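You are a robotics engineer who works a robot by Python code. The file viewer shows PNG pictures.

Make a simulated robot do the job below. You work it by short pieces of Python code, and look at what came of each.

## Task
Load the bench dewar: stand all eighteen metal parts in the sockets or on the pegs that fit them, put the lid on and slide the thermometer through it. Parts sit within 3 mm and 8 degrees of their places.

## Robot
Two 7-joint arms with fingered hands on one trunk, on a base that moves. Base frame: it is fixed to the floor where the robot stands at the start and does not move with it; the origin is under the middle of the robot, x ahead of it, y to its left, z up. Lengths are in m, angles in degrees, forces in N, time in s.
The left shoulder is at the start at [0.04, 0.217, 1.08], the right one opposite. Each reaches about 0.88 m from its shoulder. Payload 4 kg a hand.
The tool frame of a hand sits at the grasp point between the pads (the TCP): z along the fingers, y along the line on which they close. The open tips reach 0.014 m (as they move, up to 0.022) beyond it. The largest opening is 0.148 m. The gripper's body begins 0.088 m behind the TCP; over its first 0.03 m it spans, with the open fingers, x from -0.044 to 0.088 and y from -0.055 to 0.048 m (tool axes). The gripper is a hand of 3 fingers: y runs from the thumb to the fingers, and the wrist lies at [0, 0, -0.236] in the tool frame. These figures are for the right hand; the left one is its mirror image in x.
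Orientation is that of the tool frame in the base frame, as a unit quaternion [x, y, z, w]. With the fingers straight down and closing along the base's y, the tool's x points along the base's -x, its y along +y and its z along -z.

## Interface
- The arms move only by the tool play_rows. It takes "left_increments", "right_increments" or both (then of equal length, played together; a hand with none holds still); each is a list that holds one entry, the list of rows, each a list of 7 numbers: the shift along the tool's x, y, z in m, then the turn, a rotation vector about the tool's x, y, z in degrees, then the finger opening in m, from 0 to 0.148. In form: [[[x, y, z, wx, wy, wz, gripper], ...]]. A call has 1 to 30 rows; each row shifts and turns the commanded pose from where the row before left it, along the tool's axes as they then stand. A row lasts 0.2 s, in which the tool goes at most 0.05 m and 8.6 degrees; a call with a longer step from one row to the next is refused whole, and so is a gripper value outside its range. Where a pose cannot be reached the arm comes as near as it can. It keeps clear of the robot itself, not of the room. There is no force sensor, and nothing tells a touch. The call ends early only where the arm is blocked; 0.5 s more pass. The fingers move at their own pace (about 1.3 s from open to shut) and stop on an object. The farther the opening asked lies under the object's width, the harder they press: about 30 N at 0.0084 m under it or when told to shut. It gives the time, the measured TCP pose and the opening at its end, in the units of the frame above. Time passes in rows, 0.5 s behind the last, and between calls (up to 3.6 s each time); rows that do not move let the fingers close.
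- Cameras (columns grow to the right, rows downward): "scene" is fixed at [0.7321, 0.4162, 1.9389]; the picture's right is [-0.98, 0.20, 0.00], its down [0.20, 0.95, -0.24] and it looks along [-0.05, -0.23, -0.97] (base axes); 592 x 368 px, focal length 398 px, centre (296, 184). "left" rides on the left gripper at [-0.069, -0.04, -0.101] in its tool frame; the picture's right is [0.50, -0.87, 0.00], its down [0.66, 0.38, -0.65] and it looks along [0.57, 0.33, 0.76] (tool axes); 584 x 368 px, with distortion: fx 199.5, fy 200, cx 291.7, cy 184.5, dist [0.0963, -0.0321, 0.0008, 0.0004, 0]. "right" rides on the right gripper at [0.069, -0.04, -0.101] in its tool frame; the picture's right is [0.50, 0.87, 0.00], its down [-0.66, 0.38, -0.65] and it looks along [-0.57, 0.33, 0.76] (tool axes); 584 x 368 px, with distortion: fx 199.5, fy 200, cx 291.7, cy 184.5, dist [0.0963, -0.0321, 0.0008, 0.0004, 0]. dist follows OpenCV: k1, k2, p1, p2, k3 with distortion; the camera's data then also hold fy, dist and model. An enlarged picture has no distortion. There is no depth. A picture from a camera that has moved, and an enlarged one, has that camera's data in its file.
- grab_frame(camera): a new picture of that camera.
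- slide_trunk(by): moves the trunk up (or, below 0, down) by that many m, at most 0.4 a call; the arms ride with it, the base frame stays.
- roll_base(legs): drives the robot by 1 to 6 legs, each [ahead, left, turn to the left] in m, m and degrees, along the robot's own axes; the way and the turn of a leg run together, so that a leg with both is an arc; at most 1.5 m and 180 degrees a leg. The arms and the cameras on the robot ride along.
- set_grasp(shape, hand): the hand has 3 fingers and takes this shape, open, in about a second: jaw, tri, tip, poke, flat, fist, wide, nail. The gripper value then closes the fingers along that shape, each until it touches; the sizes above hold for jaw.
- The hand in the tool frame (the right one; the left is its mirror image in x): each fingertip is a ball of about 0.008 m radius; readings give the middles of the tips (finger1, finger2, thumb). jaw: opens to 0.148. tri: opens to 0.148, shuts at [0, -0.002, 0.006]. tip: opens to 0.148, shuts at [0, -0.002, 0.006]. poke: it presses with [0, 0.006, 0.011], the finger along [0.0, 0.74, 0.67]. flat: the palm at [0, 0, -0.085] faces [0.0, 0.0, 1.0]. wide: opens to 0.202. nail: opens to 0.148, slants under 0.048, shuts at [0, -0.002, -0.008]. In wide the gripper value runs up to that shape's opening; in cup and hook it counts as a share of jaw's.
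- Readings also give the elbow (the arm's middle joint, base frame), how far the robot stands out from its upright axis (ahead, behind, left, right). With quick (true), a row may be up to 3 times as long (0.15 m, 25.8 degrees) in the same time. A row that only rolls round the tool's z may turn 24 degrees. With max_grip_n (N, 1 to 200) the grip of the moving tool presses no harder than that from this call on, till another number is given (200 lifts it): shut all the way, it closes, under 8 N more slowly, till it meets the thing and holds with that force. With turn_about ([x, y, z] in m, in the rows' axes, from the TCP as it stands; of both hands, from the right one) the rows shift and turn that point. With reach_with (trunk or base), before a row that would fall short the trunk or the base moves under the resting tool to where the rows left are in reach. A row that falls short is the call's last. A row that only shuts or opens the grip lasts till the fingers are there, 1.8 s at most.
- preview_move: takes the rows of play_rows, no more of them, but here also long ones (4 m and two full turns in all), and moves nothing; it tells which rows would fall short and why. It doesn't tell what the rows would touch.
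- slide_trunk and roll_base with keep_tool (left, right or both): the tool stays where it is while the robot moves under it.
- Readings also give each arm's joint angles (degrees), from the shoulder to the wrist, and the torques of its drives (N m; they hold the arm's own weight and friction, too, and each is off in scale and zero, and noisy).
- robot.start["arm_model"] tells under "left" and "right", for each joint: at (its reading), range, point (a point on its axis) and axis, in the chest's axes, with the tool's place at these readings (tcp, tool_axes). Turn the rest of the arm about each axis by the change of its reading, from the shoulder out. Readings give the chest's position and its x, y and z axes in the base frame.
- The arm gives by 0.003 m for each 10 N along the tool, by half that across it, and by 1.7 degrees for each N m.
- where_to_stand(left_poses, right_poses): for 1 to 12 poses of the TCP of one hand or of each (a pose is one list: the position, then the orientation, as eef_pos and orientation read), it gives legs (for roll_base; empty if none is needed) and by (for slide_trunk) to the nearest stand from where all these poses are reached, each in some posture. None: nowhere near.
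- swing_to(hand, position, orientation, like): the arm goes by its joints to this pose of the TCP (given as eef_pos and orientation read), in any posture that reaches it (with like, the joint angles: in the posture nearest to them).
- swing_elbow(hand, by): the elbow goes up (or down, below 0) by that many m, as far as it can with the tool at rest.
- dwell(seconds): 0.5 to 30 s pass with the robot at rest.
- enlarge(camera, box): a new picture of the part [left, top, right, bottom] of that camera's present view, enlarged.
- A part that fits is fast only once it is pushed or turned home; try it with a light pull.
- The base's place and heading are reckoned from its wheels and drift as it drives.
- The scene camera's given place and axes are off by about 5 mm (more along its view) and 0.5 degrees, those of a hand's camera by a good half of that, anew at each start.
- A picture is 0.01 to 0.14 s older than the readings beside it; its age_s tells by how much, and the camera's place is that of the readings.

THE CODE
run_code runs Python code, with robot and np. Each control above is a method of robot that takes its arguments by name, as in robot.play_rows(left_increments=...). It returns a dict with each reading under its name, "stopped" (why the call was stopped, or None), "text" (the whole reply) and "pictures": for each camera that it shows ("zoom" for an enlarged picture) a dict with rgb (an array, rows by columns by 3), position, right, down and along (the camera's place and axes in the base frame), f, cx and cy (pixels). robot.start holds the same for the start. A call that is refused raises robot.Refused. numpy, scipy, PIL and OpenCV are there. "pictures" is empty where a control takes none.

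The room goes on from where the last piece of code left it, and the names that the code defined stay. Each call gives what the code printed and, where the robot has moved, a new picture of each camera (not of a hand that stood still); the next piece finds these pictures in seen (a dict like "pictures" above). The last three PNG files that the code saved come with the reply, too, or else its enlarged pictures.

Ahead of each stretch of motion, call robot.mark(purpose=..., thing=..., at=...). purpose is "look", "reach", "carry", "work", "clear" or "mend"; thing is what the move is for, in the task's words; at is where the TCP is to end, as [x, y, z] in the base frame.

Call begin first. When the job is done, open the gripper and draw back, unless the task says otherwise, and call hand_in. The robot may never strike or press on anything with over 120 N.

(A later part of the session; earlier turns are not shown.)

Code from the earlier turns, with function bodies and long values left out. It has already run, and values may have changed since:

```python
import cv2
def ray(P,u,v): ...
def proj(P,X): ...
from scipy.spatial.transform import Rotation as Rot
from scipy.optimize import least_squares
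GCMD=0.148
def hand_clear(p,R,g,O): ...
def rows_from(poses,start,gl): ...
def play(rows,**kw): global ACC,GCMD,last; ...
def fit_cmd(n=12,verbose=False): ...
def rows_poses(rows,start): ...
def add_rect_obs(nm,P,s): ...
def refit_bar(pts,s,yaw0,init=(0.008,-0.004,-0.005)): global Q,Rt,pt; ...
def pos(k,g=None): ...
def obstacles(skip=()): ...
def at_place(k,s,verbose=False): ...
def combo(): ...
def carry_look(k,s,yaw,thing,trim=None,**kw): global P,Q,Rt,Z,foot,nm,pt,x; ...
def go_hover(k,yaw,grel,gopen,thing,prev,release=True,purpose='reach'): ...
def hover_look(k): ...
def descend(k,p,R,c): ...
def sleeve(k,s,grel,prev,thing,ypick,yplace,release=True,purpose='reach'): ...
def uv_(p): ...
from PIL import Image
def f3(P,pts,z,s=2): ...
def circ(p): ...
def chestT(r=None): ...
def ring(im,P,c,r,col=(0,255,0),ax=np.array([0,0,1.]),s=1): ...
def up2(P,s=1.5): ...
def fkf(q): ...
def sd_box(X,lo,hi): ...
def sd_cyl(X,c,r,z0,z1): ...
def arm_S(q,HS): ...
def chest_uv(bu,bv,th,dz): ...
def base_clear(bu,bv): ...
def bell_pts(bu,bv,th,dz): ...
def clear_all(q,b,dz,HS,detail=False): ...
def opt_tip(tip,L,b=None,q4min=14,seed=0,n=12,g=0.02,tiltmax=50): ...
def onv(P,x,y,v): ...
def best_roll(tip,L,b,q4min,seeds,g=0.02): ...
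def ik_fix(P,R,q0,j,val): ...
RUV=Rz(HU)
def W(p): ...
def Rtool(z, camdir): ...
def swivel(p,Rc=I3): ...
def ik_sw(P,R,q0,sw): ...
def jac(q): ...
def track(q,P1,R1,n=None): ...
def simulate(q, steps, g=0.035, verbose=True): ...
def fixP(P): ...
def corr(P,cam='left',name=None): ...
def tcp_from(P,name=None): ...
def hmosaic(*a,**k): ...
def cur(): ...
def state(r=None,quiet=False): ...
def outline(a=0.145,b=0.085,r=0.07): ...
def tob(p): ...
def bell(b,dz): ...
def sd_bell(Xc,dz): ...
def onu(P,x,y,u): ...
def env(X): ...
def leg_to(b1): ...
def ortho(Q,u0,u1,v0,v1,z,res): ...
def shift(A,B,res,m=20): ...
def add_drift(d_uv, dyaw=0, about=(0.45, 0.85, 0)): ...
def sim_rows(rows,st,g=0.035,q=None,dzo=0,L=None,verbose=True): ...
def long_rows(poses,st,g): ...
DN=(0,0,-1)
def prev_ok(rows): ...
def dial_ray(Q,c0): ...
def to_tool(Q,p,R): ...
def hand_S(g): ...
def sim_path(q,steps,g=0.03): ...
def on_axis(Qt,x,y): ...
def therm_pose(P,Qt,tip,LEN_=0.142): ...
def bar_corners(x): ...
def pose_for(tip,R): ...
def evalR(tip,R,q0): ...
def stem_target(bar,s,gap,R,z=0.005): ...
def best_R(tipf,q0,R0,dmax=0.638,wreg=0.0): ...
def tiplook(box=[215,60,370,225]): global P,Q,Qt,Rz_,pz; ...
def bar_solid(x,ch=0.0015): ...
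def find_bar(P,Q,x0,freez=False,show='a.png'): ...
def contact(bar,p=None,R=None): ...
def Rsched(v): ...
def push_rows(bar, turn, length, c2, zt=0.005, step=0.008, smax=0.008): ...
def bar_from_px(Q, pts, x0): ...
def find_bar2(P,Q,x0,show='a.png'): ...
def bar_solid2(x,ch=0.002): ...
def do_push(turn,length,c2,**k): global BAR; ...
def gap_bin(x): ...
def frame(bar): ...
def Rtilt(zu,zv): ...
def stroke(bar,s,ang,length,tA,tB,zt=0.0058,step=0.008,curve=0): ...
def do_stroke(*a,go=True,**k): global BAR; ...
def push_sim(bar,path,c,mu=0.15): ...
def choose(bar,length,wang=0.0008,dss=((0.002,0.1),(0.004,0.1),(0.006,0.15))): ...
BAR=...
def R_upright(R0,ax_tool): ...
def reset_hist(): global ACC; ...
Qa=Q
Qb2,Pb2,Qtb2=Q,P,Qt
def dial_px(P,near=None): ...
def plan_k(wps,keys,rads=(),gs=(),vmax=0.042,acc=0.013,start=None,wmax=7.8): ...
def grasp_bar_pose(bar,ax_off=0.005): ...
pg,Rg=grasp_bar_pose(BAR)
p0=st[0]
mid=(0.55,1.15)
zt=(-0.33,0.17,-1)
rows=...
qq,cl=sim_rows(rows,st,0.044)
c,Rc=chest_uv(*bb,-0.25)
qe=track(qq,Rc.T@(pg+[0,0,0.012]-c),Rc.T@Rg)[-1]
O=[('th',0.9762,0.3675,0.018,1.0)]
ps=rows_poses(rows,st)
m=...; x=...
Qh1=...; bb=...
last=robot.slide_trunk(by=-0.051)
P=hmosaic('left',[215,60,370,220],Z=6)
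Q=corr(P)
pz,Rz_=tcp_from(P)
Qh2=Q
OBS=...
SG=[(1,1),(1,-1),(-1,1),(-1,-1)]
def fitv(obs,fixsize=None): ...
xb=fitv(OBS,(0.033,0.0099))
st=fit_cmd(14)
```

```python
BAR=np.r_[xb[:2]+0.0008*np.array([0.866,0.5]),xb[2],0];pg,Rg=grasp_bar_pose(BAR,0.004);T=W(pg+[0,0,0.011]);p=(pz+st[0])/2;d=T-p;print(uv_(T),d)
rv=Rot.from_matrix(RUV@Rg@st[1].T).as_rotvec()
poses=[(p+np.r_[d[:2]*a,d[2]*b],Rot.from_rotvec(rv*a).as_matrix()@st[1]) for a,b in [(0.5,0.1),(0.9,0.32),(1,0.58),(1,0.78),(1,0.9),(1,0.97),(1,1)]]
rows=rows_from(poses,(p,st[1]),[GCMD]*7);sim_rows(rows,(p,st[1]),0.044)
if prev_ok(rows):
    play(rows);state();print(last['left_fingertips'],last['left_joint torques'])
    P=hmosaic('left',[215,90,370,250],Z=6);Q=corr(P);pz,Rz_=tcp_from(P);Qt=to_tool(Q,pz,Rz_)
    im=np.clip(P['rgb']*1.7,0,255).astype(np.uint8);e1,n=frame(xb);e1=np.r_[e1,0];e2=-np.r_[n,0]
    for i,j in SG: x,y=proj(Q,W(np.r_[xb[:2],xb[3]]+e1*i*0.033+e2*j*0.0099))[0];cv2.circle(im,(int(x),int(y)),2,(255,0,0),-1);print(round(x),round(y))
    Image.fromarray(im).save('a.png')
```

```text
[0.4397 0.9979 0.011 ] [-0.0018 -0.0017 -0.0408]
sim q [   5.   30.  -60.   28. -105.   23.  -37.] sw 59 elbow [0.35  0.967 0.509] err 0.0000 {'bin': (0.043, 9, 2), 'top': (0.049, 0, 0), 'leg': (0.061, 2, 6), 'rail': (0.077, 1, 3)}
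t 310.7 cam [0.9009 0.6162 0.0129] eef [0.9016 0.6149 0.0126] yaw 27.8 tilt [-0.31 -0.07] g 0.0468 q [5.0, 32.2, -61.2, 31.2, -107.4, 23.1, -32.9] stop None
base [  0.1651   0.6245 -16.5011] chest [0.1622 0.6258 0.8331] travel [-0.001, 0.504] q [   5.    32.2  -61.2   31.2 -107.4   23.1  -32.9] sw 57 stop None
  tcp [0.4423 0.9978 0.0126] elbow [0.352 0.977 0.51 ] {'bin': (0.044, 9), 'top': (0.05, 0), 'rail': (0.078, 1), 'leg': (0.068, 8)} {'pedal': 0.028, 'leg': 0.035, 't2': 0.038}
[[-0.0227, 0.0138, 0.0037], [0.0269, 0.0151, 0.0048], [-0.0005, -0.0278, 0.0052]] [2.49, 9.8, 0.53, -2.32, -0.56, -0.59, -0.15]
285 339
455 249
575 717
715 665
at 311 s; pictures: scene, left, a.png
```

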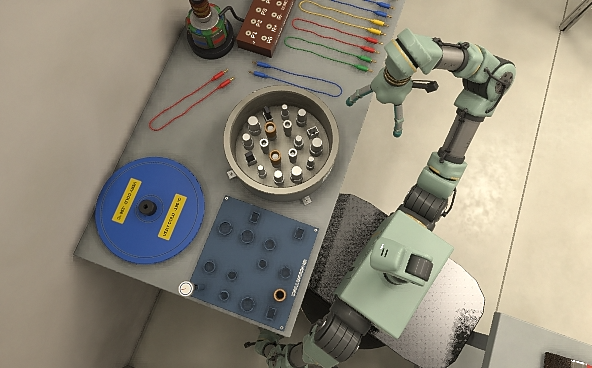

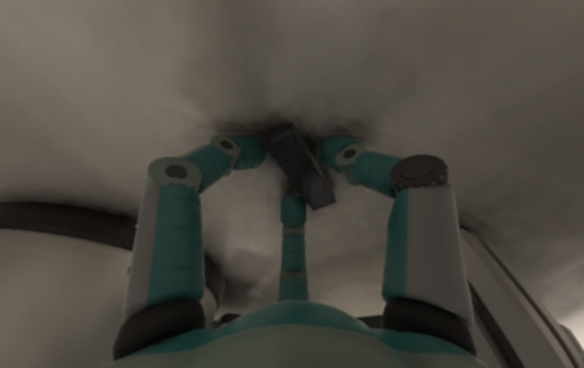

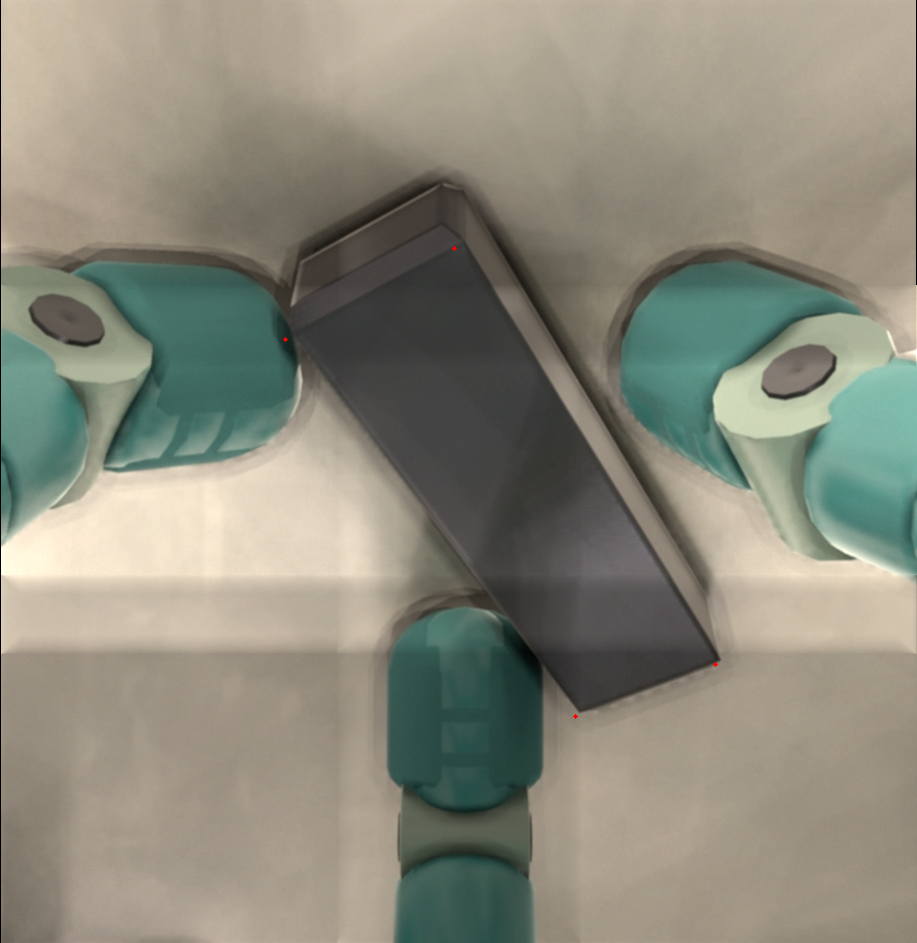

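```python
play([[0,0,-0.0017,0,0,0,GCMD],[0,0,0,0,0,0,0.022]],max_grip_n=13);print(last['left_fingertips'],last['left_joint torques'])
P=hmosaic('left',[215,90,370,250],Z=6);Q=corr(P);pz,Rz_=tcp_from(P);Qt=to_tool(Q,pz,Rz_)
Image.fromarray(np.clip(P['rgb']*1.7,0,255).astype(np.uint8)).save('a.png')
```

```text
t 311.8 cam [0.9017 0.6162 0.0155] eef [0.9021 0.6149 0.0142] yaw 28.0 tilt [-0.29 -0.06] g 0.039 q [5.0, 32.4, -61.5, 31.8, -108.2, 23.1, -31.5] stop None
[[-0.0218, 0.0122, 0.0055], [0.0208, 0.0096, 0.0046], [-0.0005, -0.0278, 0.0052]] [3.18, 9.26, 0.44, -1.99, -0.35, -0.44, -0.08]
at 312 s; pictures: scene, left, a.png
```

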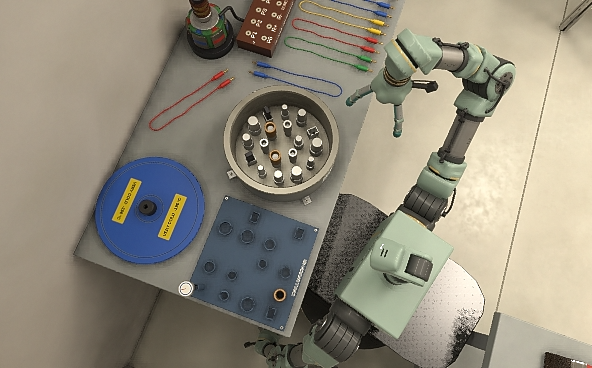

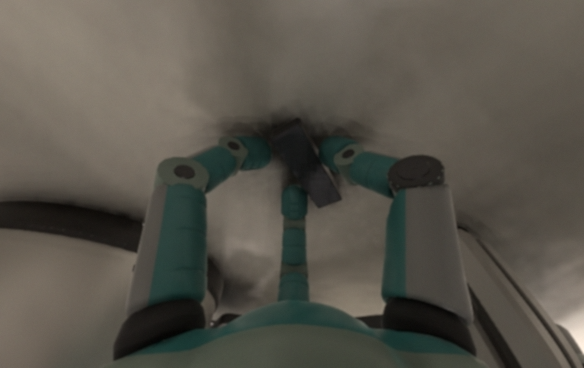

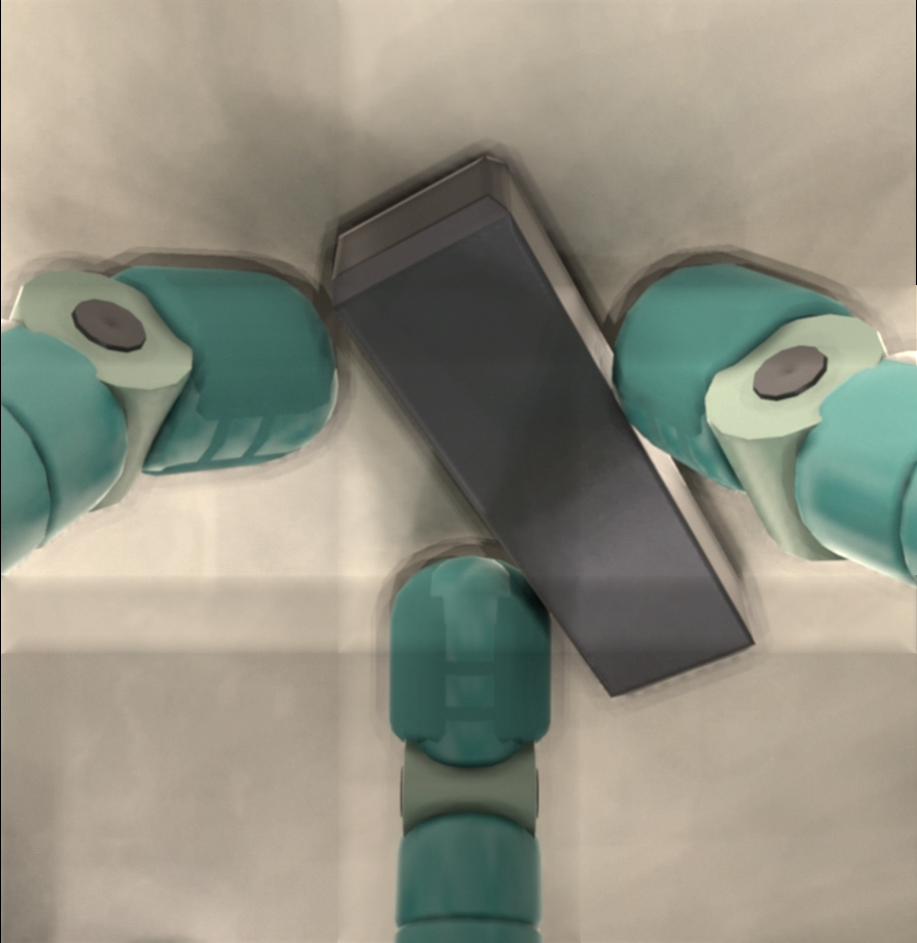

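```python
robot.mark(purpose='mend',thing='lift the fallen bar',at=[float(a) for a in np.array(last['left_eef_pos'])+[0,0,0.03]])
play([[0,0,-d,0,0,0,GCMD] for d in (0.002,0.004,0.007,0.008,0.006,0.003)]);print(last['left_fingertips'],last['left_joint torques'])
P=hmosaic('left',[215,90,370,250],Z=6);Q=corr(P);pz,Rz_=tcp_from(P);Qt=to_tool(Q,pz,Rz_)
Image.fromarray(np.clip(P['rgb']*1.7,0,255).astype(np.uint8)).save('a.png')
```

```text
t 313.9 cam [0.9009 0.6159 0.0416] eef [0.8996 0.6139 0.0416] yaw 27.9 tilt [-0.04  0.08] g 0.0282 q [2.3, 40.9, -63.7, 50.5, -131.1, 26.7, -4.6] stop None
[[-0.0081, 0.0079, 0.0012], [0.0057, 0.0081, 0.0013], [-0.0004, -0.0235, 0.0047]] [3.41, 12.09, 1.54, 0.27, -0.02, -0.03, -0.11]
at 314 s; pictures: scene, left, a.png
```

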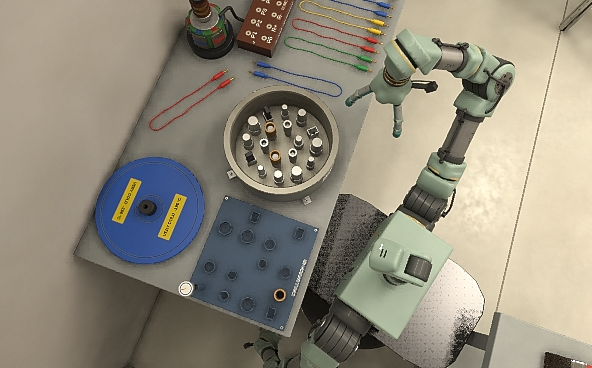

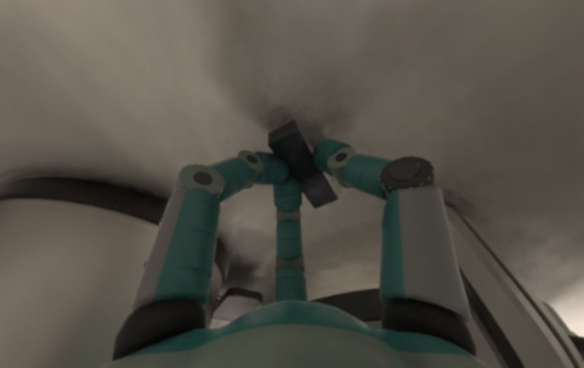

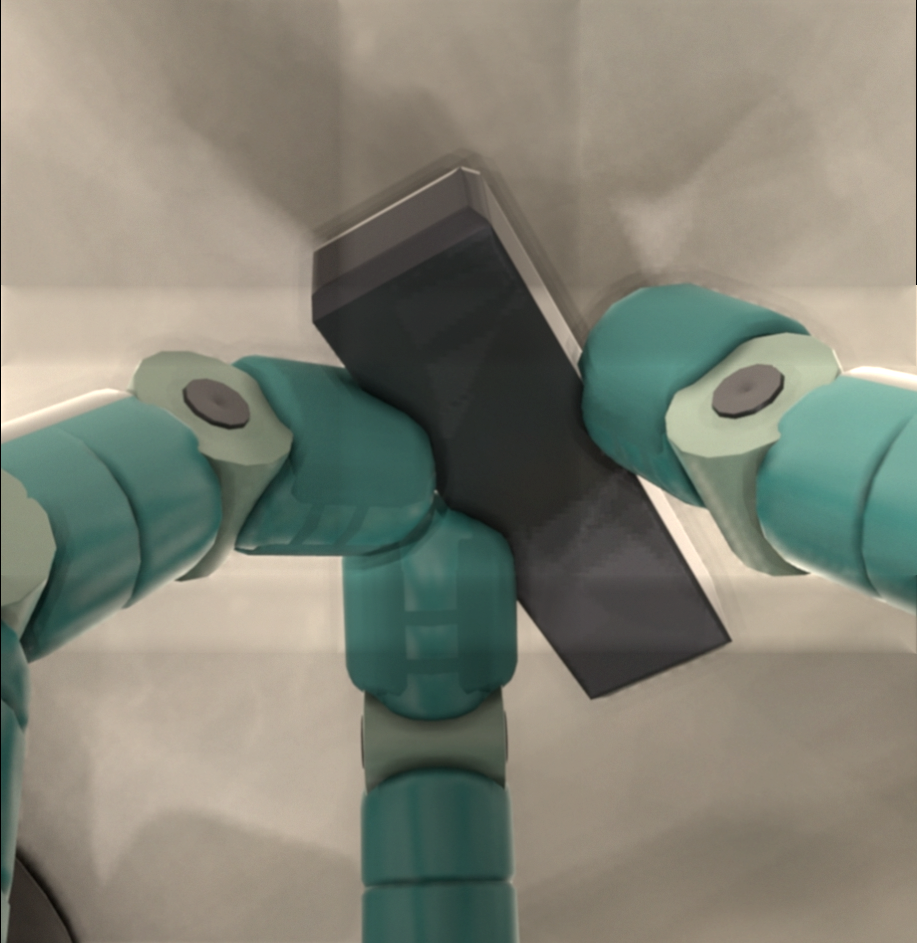

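```python
def pnp_tool(Qt,pts,x0=np.array([0,-0.008,0.003,0,0,0.]),hl=0.0322,hw=0.0097):
    # bar top-face corners in tool axes: camera-side end is -x, finger side is +y; extra points (px,(x,y,z))
    base=[(-hl,hw,0),(-hl,-hw,0),(hl,hw,0),(hl,-hw,0)];M=np.array([b for b,p in zip(base,pts[:4]) if p is not None]+[m for _,m in pts[4:]]);uv=np.array([p for p in pts[:4] if p is not None]+[p for p,_ in pts[4:]])
    f=lambda x:(proj(Qt,M@Rot.from_rotvec(x[3:]).as_matrix().T+x[:3])-uv).ravel()
    s=least_squares(f,x0,x_scale=[.001]*3+[.02]*3);print('top face centre mm',np.round(s.x[:3]*1000,1),'rot deg',np.round(np.degrees(s.x[3:]),1),'rms %.1f'%np.sqrt((s.fun**2).mean()));return s.x
x_before=pnp_tool(Qt,[(333,305),(510,214),(611,695),(754,643),((506,162),(-0.0322,-0.0097,0.0116))])
x_now=pnp_tool(Qt,[(313,321),(490,226),(591,698),(731,641),((480,173),(-0.0322,-0.0097,0.0116))])
Image.fromarray(np.clip(P['rgb'][130:720,220:780]*2.2,0,255).astype(np.uint8)).resize((1120,1180),Image.LANCZOS).save('a.png')
```

```text
top face centre mm [  3.7 -11.3   3.2] rot deg [ 0.5 -0.5  0.5] rms 0.4
top face centre mm [ 3.5 -9.   3.1] rot deg [-2.8 -2.4  1. ] rms 0.3
at 314 s; pictures: a.png
```

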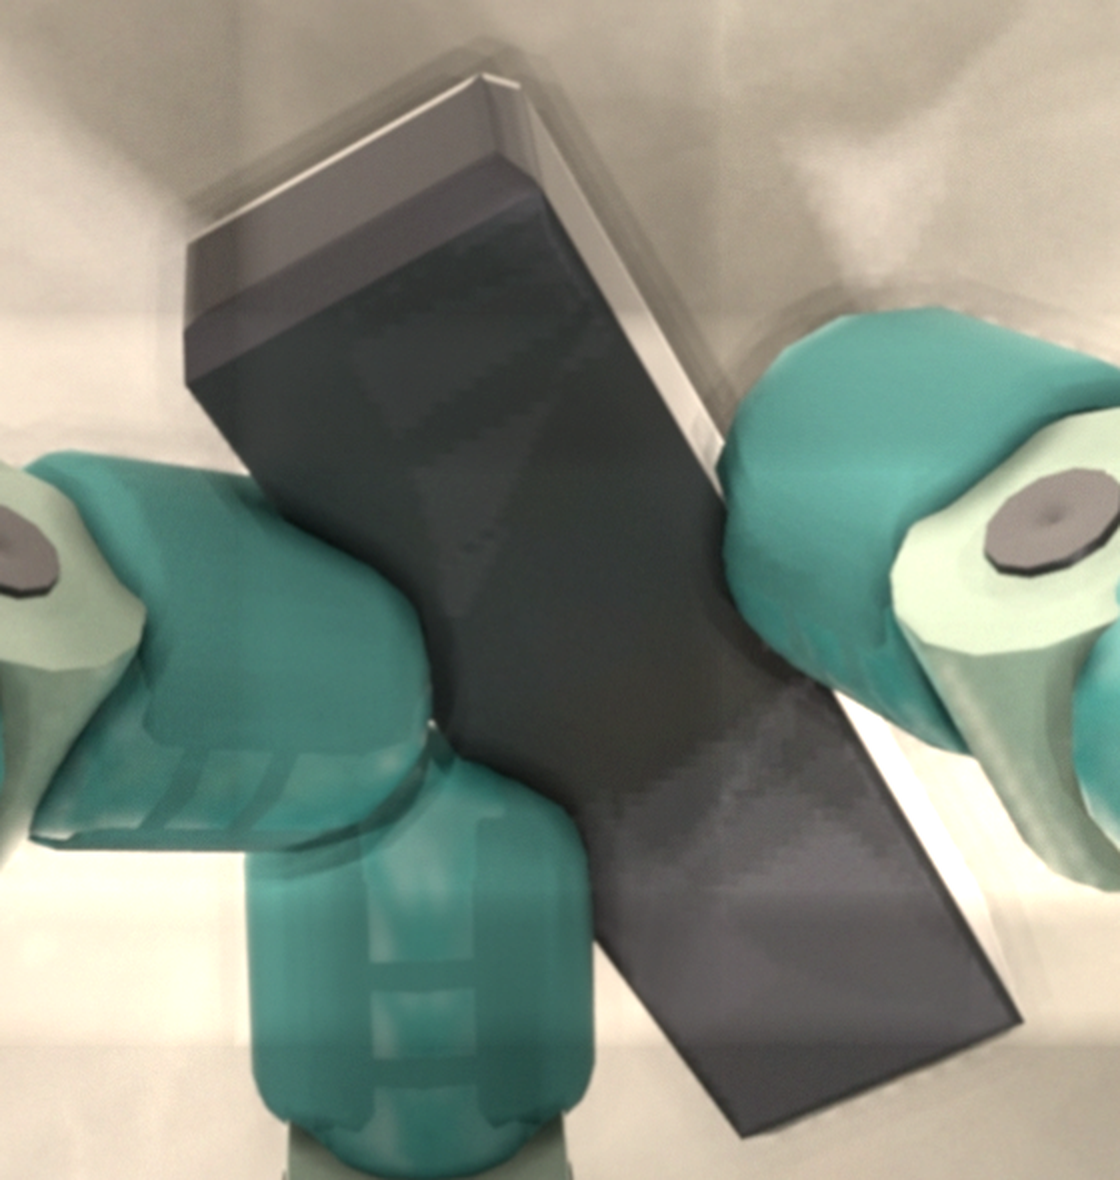

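```python
Pa=P
last=robot.dwell(seconds=2.0);print(last['left_fingertips'],last['left_grip_width'])
P=hmosaic('left',[215,90,370,250],Z=6);Q=corr(P);pz,Rz_=tcp_from(P);Qt=to_tool(Q,pz,Rz_)
def cmp_pts(Pa,Pb,pts,h=22):
    out=[]
    for x,y in pts:
        A=Pa['rgb'][y-h-12:y+h+12,x-h-12:x+h+12];B=Pb['rgb'][y-h-12:y+h+12,x-h-12:x+h+12];d,sc=shift(A,B,1,12);out.append((round(d[0],1),round(-d[1],1),round(sc,2)))
    return [tuple(map(float,o)) for o in out]
CP=[(313,321),(490,226),(591,698),(731,641),(216,403),(748,390)];print(cmp_pts(Pa,P,CP))
Image.fromarray(np.clip(P['rgb']*1.7,0,255).astype(np.uint8)).save('a.png')
```

```text
[[-0.0081, 0.0079, 0.0012], [0.0058, 0.0073, 0.0005], [-0.0004, -0.0235, 0.0047]] 0.0282
[(0.3, 0.8, 0.99), (-1.0, -0.8, 0.99), (5.2, -0.1, 0.99), (5.0, -1.3, 0.99), (2.2, 0.9, 1.0), (1.3, -0.8, 0.99)]
at 316 s; pictures: scene, a.png
```

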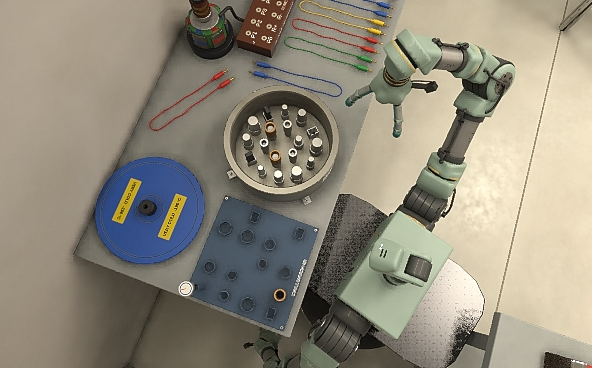

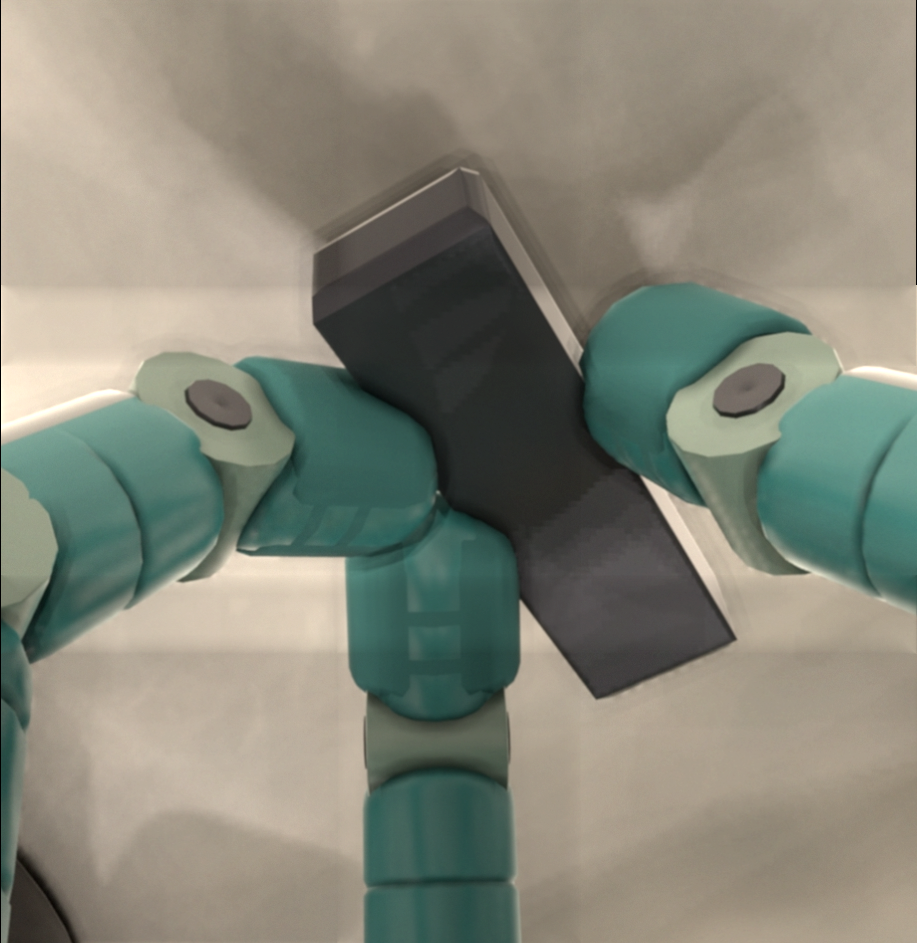

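```python
st=fit_cmd(3);p=st[0];T=np.r_[(p+W((-0.010,-0.012,0)))[:2],0.0158];d=T-p
poses=[(p+np.r_[d[:2]*a,d[2]*b],st[1]) for a,b in [(0.25,0.12),(0.65,0.38),(1,0.68),(1,0.9),(1,1)]]
rows=rows_from(poses,st,[GCMD]*5)+[[0,0,0,0,0,0,0.042]];sim_rows(rows,st,0.042)
robot.mark(purpose='mend',thing='set the bar down to grip it more safely',at=[float(a) for a in T])
play(rows);print(last['left_fingertips'])
P=hmosaic('left',[215,90,370,250],Z=6);Q=corr(P);pz,Rz_=tcp_from(P);Qt=to_tool(Q,pz,Rz_)
Image.fromarray(np.clip(P['rgb']*1.7,0,255).astype(np.uint8)).save('a.png')
```

```text
sim q [   4.   33.  -64.   37. -117.   22.  -19.] sw 54 elbow [0.347 0.985 0.517] err 0.0000 {'bin': (0.041, 9, 2), 'top': (0.048, 0, 0), 'rail': (0.077, 1, 3), 'leg': (0.071, 4, 2), 'shelf': (0.078, 4, 2)}
t 318.5 cam [0.8864 0.6092 0.0135] eef [0.8849 0.6078 0.0133] yaw 27.9 tilt [-0.12 -0.14] g 0.0388 q [3.9, 33.7, -64.4, 37.7, -119.9, 22.1, -15.8] stop None
[[-0.0145, 0.0089, 0.0015], [0.0149, 0.0085, 0.0015], [-0.0002, -0.0241, 0.0041]]
at 319 s; pictures: scene, left, a.png
```

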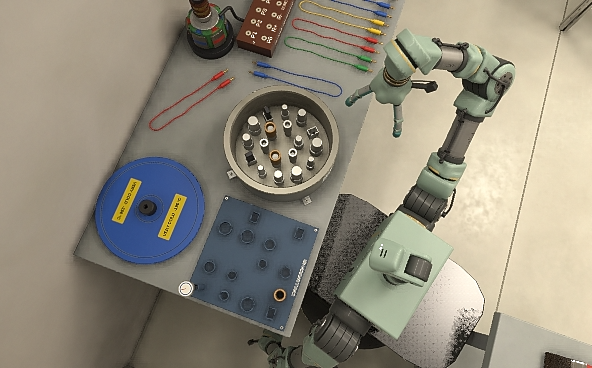

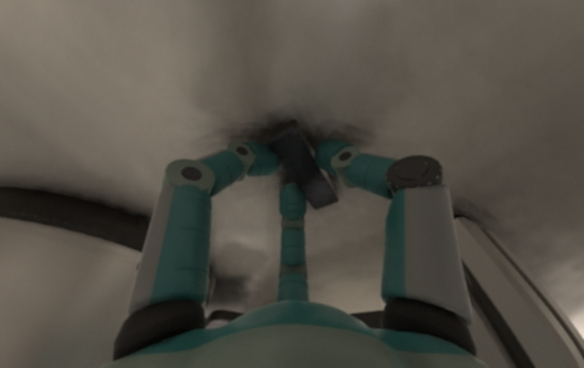

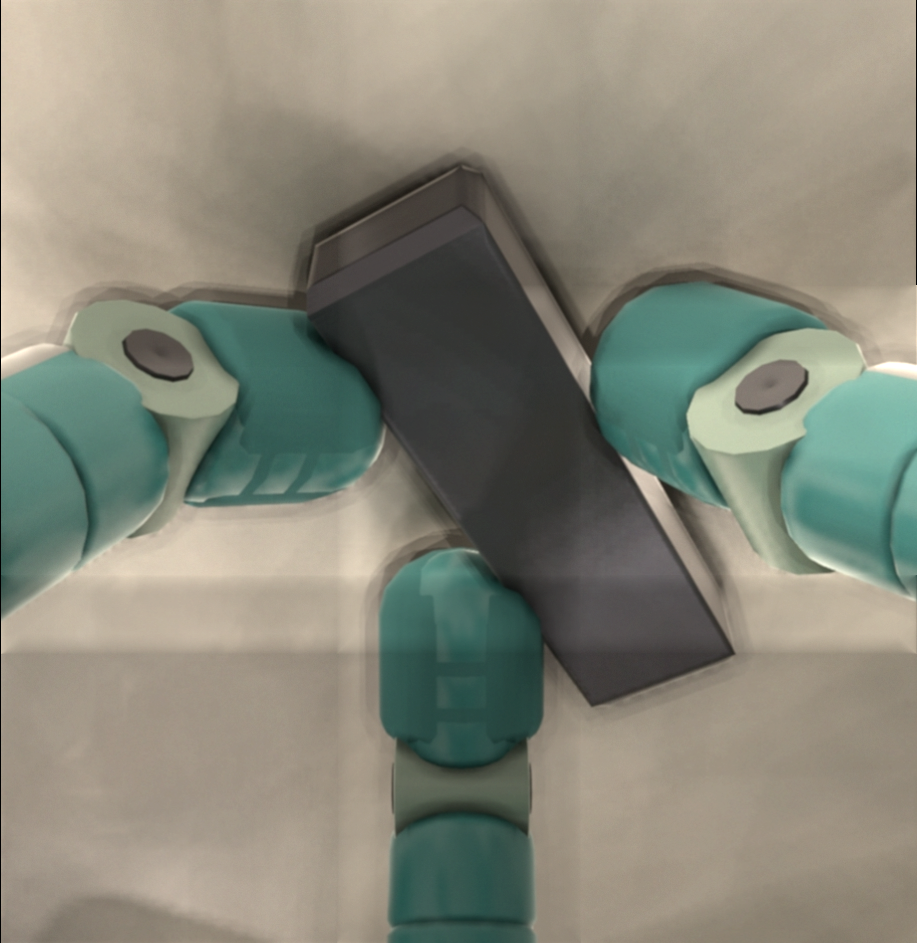

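```python
x=pnp_tool(Qt,[(308,316),(486,226),(592,706),(735,653),((483,172),(-0.0322,-0.0097,0.0116))])
def bar_world(x,p,R):
    c=uv_(p+R@x[:3]);a=RUV.T@R@Rot.from_rotvec(x[3:]).as_matrix()@[-1,0,0];return np.r_[c[:2],np.arctan2(a[1],a[0]),0],c[2]
st=fit_cmd(4);BAR,zt_=bar_world(x,(pz+st[0])/2,st[1]);print(BAR,np.degrees(BAR[2]),zt_)
def end_grasp_pose(bar,off=0.0208):
    a=np.degrees(bar[2]);return np.r_[bar[:2]+off*frame(bar)[0],0],Rtool(DN,a-60.1)
pg,Rg=end_grasp_pose(BAR);print(pg,Rg@np.array([-0.866,0.5,0]),frame(BAR)[0])
p=st[0];T=W(pg+[0,0,0.033]);rv=Rot.from_matrix(RUV@Rg@st[1].T).as_rotvec();d=T-p
poses=[(p+np.r_[d[:2]*a,d[2]*b],Rot.from_rotvec(rv*a).as_matrix()@st[1]) for a,b in [(0,0.3),(0,0.7),(0.12,1),(0.36,1.1),(0.62,1.1),(0.86,1.05),(1,1)]]
rows=[[0,0,0,0,0,0,0.052]]+rows_from(poses,st,[0.052]*4+[0.041]*3);_,cl=sim_rows(rows,st,0.052)
c,Rc=chest_uv(*bb,-0.248);qe=track(_,Rc.T@(pg+[0,0,0.013]-c),Rc.T@Rg)[-1];print('   at bar',np.round(qe[0]),round(qe[1],4),clear_all(qe[0],bb,-0.248,hand_S(0.041),True))
if prev_ok(rows) and cl>0.025:
    robot.mark(purpose='mend',thing='grip the bar anew at its end',at=[float(a) for a in W(pg+[0,0,0.014])])
    play(rows);print(last['left_fingertips'])
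    P=hmosaic('left',[215,80,370,240],Z=6);Q=corr(P);pz,Rz_=tcp_from(P);Qt=to_tool(Q,pz,Rz_)
    Image.fromarray(np.clip(P['rgb']*1.7,0,255).astype(np.uint8)).save('a.png')
```

```text
top face centre mm [ 2.9 -9.   1.7] rot deg [ 0.2 -0.7  0.8] rms 0.6
[0.4385 0.9782 1.0285 0.    ] 58.93141093157217 0.012673083670184463
[0.4492 0.996  0.    ] [0.516  0.8565 0.    ] [0.5161 0.8566]
sim q [   8.   39.  -76.   43. -116.   21.  -40.] sw 45 elbow [0.368 1.006 0.536] err 0.0000 {'bin': (0.041, 9, 1), 'top': (0.048, 0, 0), 'rail': (0.07, 1, 7), 'leg': (0.068, 1, 7), 'shelf': (0.078, 4, 1)}
   at bar [  8.  32. -72.  29. -98.  21. -63.] 0.0 {'bin': (0.057, 9), 'top': (0.048, 0), 'rail': (0.071, 1), 'leg': (0.057, 8)}
t 321.6 cam [0.907 0.61  0.031] eef [0.9058 0.6079 0.0308] yaw -2.9 tilt [0.07 0.29] g 0.0412 q [8.5, 38.7, -76.1, 43.3, -118.1, 21.3, -37.4] stop None
[[-0.0234, 0.0139, 0.0056], [0.024, 0.0144, 0.0062], [-0.0006, -0.0286, 0.0055]]
at 322 s; pictures: scene, left, a.png
```

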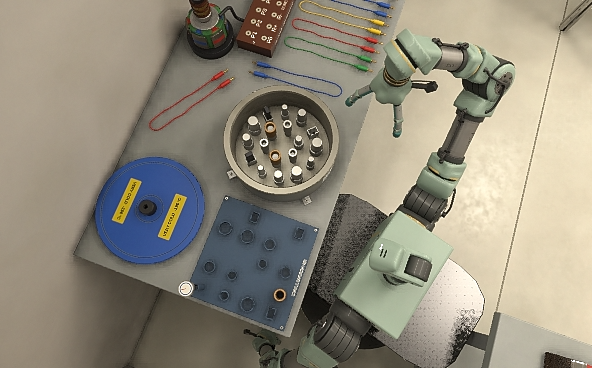

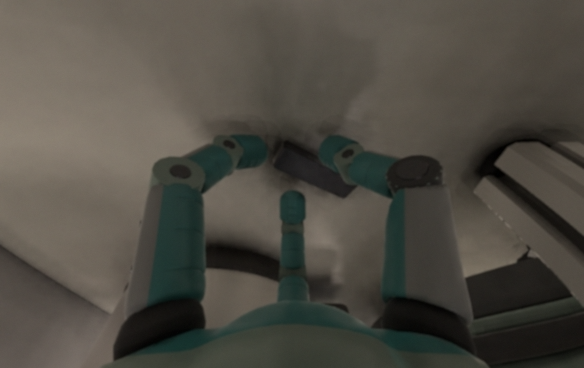

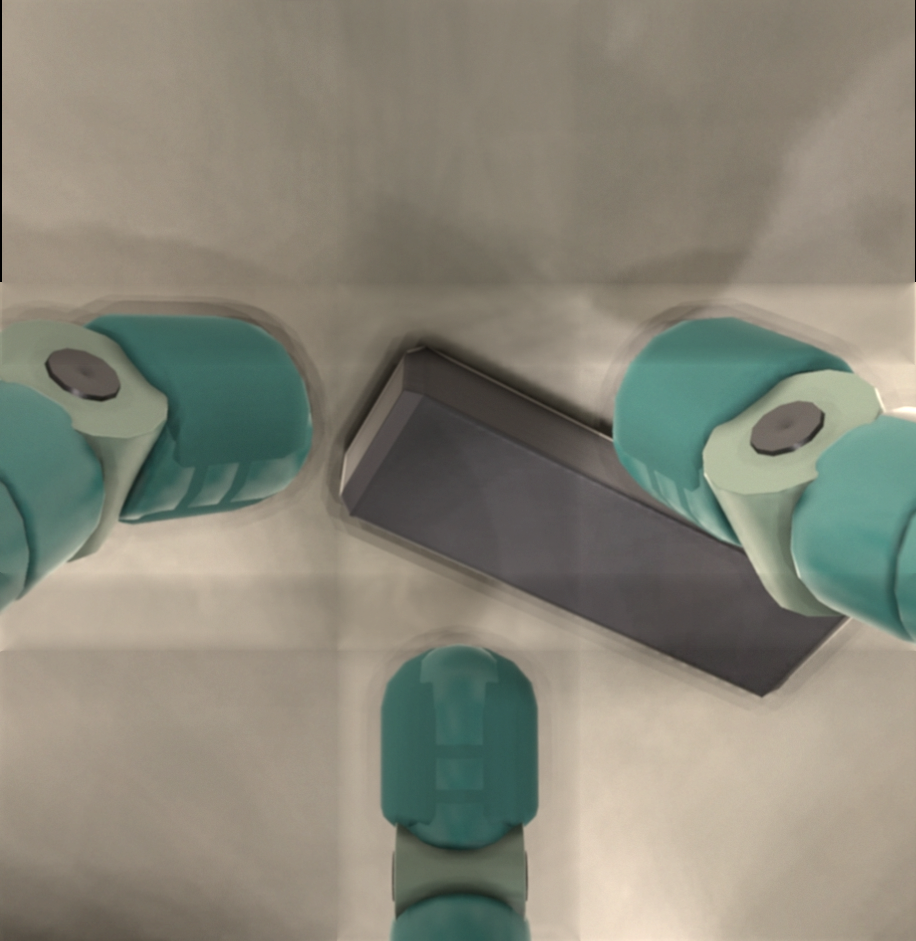

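```python
x0=np.array([0.018,-0.010,0.019,0,0,np.radians(-30)])
x=pnp_tool(Qt,[(349,514),(420,392),(762,696),None,((428,347),(-0.0322,-0.0097,0.0116))],x0)
st=fit_cmd(5);print(uv_(pz),uv_(st[0]))
zt_=((pz[2]+st[0][2])/2-0.0116)
A_,B_,C_=[(lambda o,d:o+d*(zt_-o[2])/d[2])(*ray(Qt,*p_)) for p_ in [(349,514),(420,392),(762,696)]]
ax=(C_-A_)/np.linalg.norm(C_-A_);cen=(B_+C_)/2;print('centre',cen,'axis %.1f'%np.degrees(np.arctan2(ax[1],ax[0])),'len',np.linalg.norm(C_-A_),'wid',np.linalg.norm(B_-A_),'ztop',zt_)
```

```text
top face centre mm [ 20.  -10.2  20.2] rot deg [  0.2   1.5 -31.5] rms 1.3
[0.4494 0.9965 0.031 ] [0.4493 0.9959 0.0326]
centre [ 0.0201 -0.0103  0.0202] axis -30.8 len 0.06517524039720489 wid 0.019670219588372596 ztop 0.020210657995316142
at 322 s; pictures: none, as the robot has not moved
```

```python
d=np.array([0.002,0.0,0.0184]);fa=np.diff([0,0.6,1,1,1,1]);fb=np.diff([0,0.15,0.45,0.75,0.93,1])
rows=[[float(d[0]*a),float(d[1]*a),float(d[2]*b),0,0,float(-0.9*a),GCMD] for a,b in zip(fa,fb)]
if prev_ok(rows):
    play(rows);print(last['left_fingertips'])
    play([[0,0,0,0,0,0,0.020]],max_grip_n=10);print(last['left_fingertips'],last['left_joint torques'])
    P=hmosaic('left',[225,90,380,250],Z=6);Q=corr(P);pz,Rz_=tcp_from(P);Qt=to_tool(Q,pz,Rz_)
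    Image.fromarray(np.clip(P['rgb']*1.7,0,255).astype(np.uint8)).save('a.png')
```

```text
t 323.0 cam [0.9043 0.6113 0.0153] eef [0.9038 0.6099 0.0148] yaw -2.1 tilt [-0.12 -0.11] g 0.0429 q [8.9, 34.0, -76.6, 33.2, -99.9, 18.7, -54.5] stop None
[[-0.0234, 0.0139, 0.0056], [0.0253, 0.0135, 0.0049], [-0.0006, -0.0286, 0.0055]]
t 324.1 cam [0.9046 0.6108 0.0132] eef [0.903  0.6099 0.0129] yaw -2.1 tilt [ 0.17 -0.09] g 0.0295 q [8.9, 33.6, -76.4, 32.6, -99.7, 18.5, -54.8] stop None
[[-0.0132, 0.0076, 0.003], [0.0147, 0.0095, 0.0039], [0.0001, -0.0192, 0.0048]] [3.77, 10.39, 0.47, -0.84, -0.18, -0.21, -0.06]
at 324 s; pictures: scene, left, a.png
```

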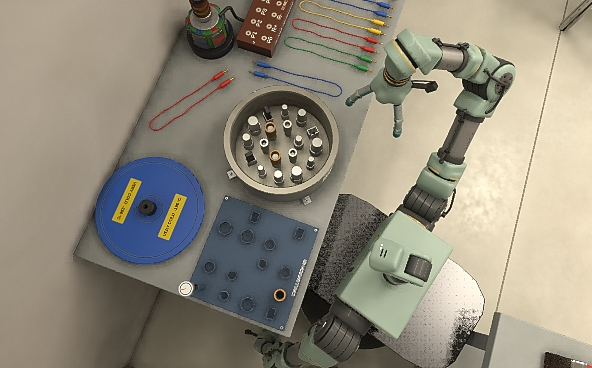

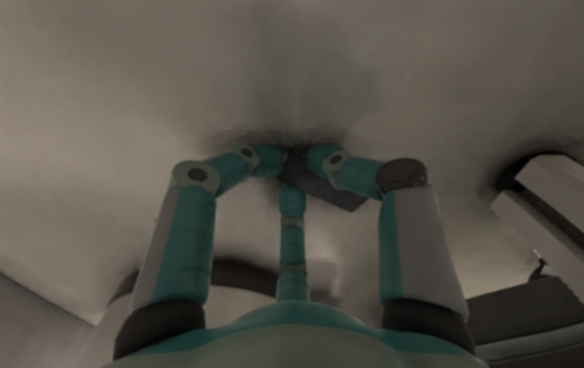

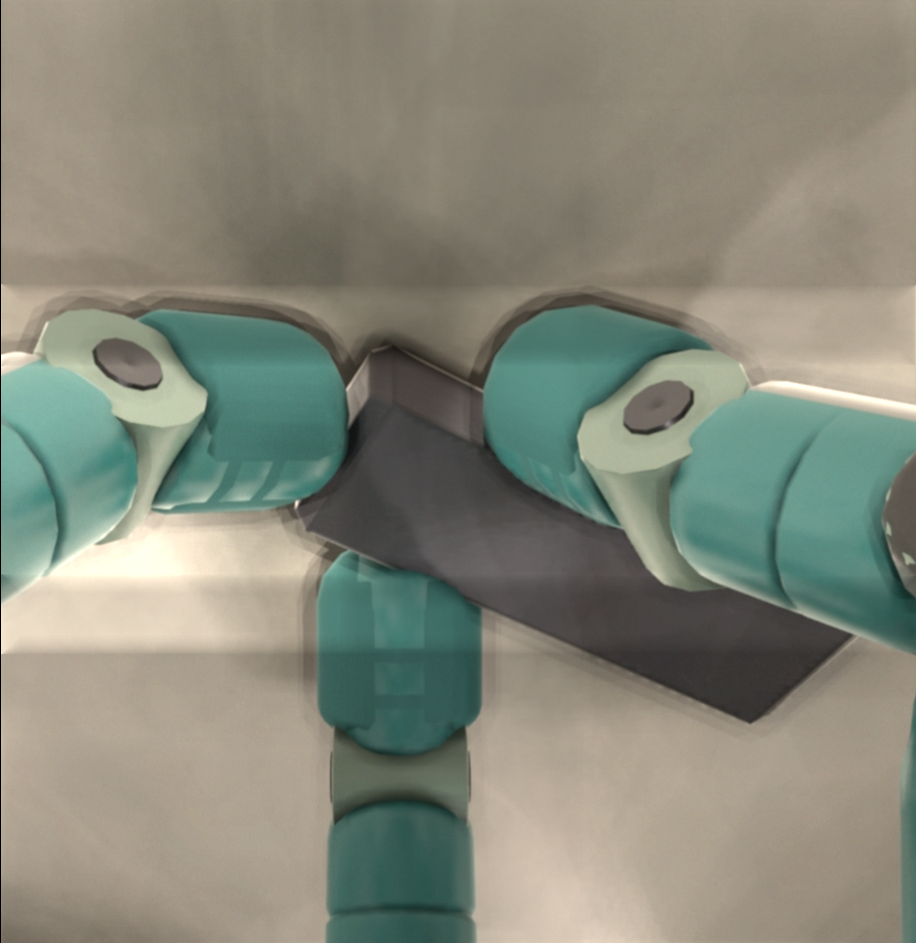

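```python
xa_=pnp_tool(Qt,[(306,529),(392,405),(752,722),None,((392,347),(-0.0322,-0.0097,0.0116))],np.array([0.02,-0.012,0.002,0,0,np.radians(-30)]))
robot.mark(purpose='mend',thing='lift the fallen bar',at=[float(a) for a in np.array(last['left_eef_pos'])+[0,0,0.03]])
P0_=P
play([[0,0,-d,0,0,0,GCMD] for d in (0.002,0.004,0.007,0.008,0.006,0.003)]);print(last['left_fingertips'])
Pa=hmosaic('left',[225,90,380,250],Z=6);CP=[(306,529),(392,405),(752,722),(127,363),(658,406),(400,780)];print(cmp_pts(P0_,Pa,CP))
Image.fromarray(np.clip(Pa['rgb']*1.7,0,255).astype(np.uint8)).save('a.png')
last=robot.dwell(seconds=1.5);print(last['left_fingertips'],last['left_grip_width'])
P=hmosaic('left',[225,90,380,250],Z=6);Q=corr(P);pz,Rz_=tcp_from(P);Qt=to_tool(Q,pz,Rz_);print(cmp_pts(Pa,P,CP))
Image.fromarray(np.clip(P['rgb']*1.7,0,255).astype(np.uint8)).save('b.png')
```

```text
top face centre mm [ 19.5 -13.9   2.5] rot deg [  0.5   0.2 -30.4] rms 0.7
t 325.8 cam [0.9046 0.611  0.0426] eef [0.9033 0.6084 0.0427] yaw -2.2 tilt [0.16 0.  ] g 0.0267 q [8.7, 42.4, -79.0, 51.0, -128.4, 21.8, -23.2] stop None
[[-0.0116, 0.0062, 0.0031], [0.0157, 0.0083, 0.0038], [0.0001, -0.0192, 0.0048]]
[(8.3, -4.6, 0.43), (-5.0, 12.0, 0.0), (9.6, -10.4, -0.01), (12.0, -3.0, 0.0), (-4.7, -0.1, 0.98), (6.9, -5.4, 0.99)]
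[[-0.0116, 0.0062, 0.0031], [0.0163, 0.0082, 0.004], [0.0001, -0.0192, 0.0048]] 0.0274
[(1.6, -0.9, 0.98), (0.8, -0.6, 0.98), (0.3, -0.5, 0.47), (0.1, -0.6, 0.99), (2.8, -0.9, 0.99), (3.7, 1.2, 0.99)]
at 327 s; pictures: scene, left, a.png, b.png
```

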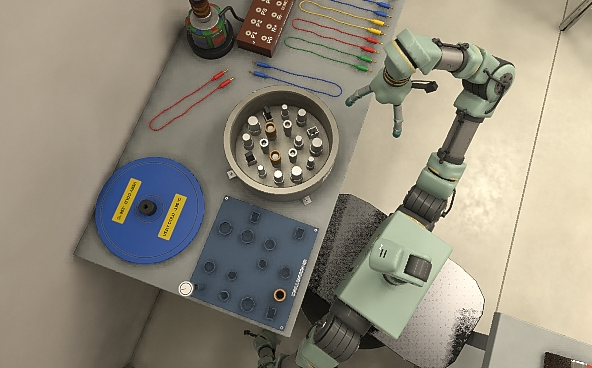

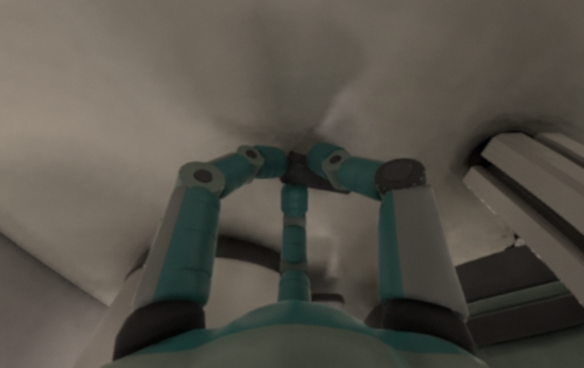

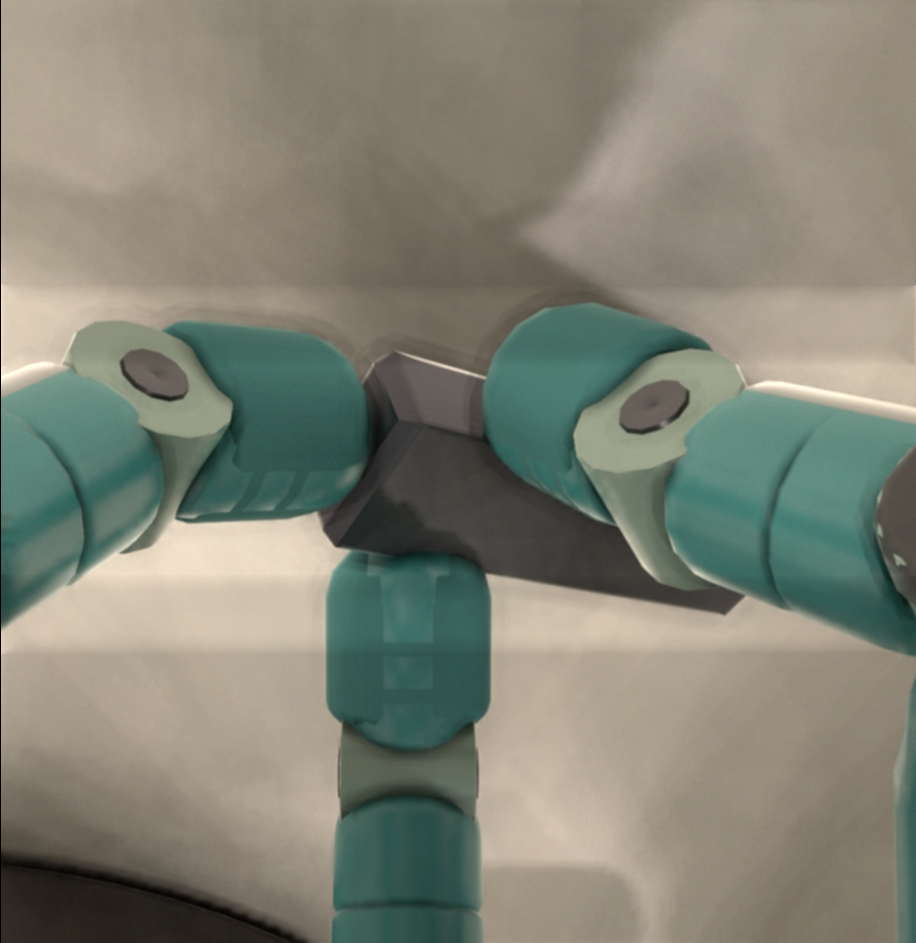

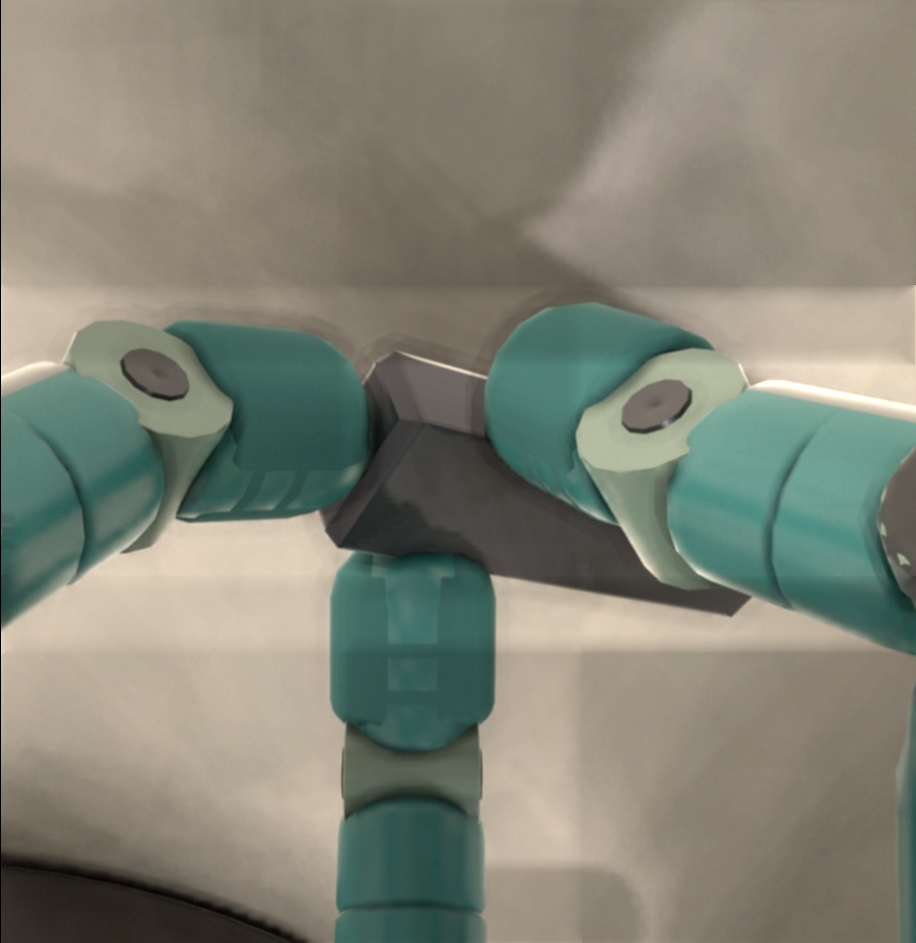

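```python
xb_=pnp_tool(Qt,[(338,547),(404,420),(731,615),None,((397,351),(-0.0322,-0.0097,0.0116))],np.array([0.02,-0.012,0.008,0,-0.4,np.radians(-30)]))
def in_bar(x):
    R=Rot.from_rotvec(x[3:]).as_matrix();F=np.array(last['left_fingertips']);print('axis in tool',np.round(R[:,0],3),'pitch %.1f'%np.degrees(np.arcsin(R[2,0])),'roll %.1f'%np.degrees(np.arcsin(R[2,1])));print('tips in bar axes (mm; z from top face)',np.round((F-x[:3])@R*1000,1).tolist())
    X=np.array([[i*0.0345,j*0.0097,k] for i in(-1,1) for j in(-1,1) for k in(0,0.0116)])@R.T+x[:3];print('lowest z',(X@Rz_.T+pz)[:,2].min())
in_bar(xb_)
xc_=pnp_tool(Qt,[(337,547),(403,420),(725,614),None,((396,351),(-0.0322,-0.0097,0.0116))],xb_);in_bar(xc_)
Image.fromarray(np.clip(P['rgb'][280:700,280:800]*2.2,0,255).astype(np.uint8)).resize((1300,1050),Image.LANCZOS).save('a.png')
```

```text
top face centre mm [ 23.2 -14.4  15.1] rot deg [ -2.9 -15.2 -32.7] rms 4.9
axis in tool [ 0.808 -0.527  0.262] pitch 15.2 roll 1.5
tips in bar axes (mm; z from top face) [[-42.2, -1.8, -0.9], [-20.4, 15.0, -6.4], [-18.9, -16.8, -5.1]]
lowest z 0.006891322852563511
top face centre mm [ 23.5 -13.9  15.8] rot deg [ -3.3 -15.6 -32.3] rms 5.1
axis in tool [ 0.811 -0.519  0.27 ] pitch 15.7 roll 1.2
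tips in bar axes (mm; z from top face) [[-42.3, -2.0, -1.2], [-20.5, 14.6, -6.8], [-19.2, -17.2, -5.6]]
lowest z 0.006005210892478081
at 327 s; pictures: a.png
```

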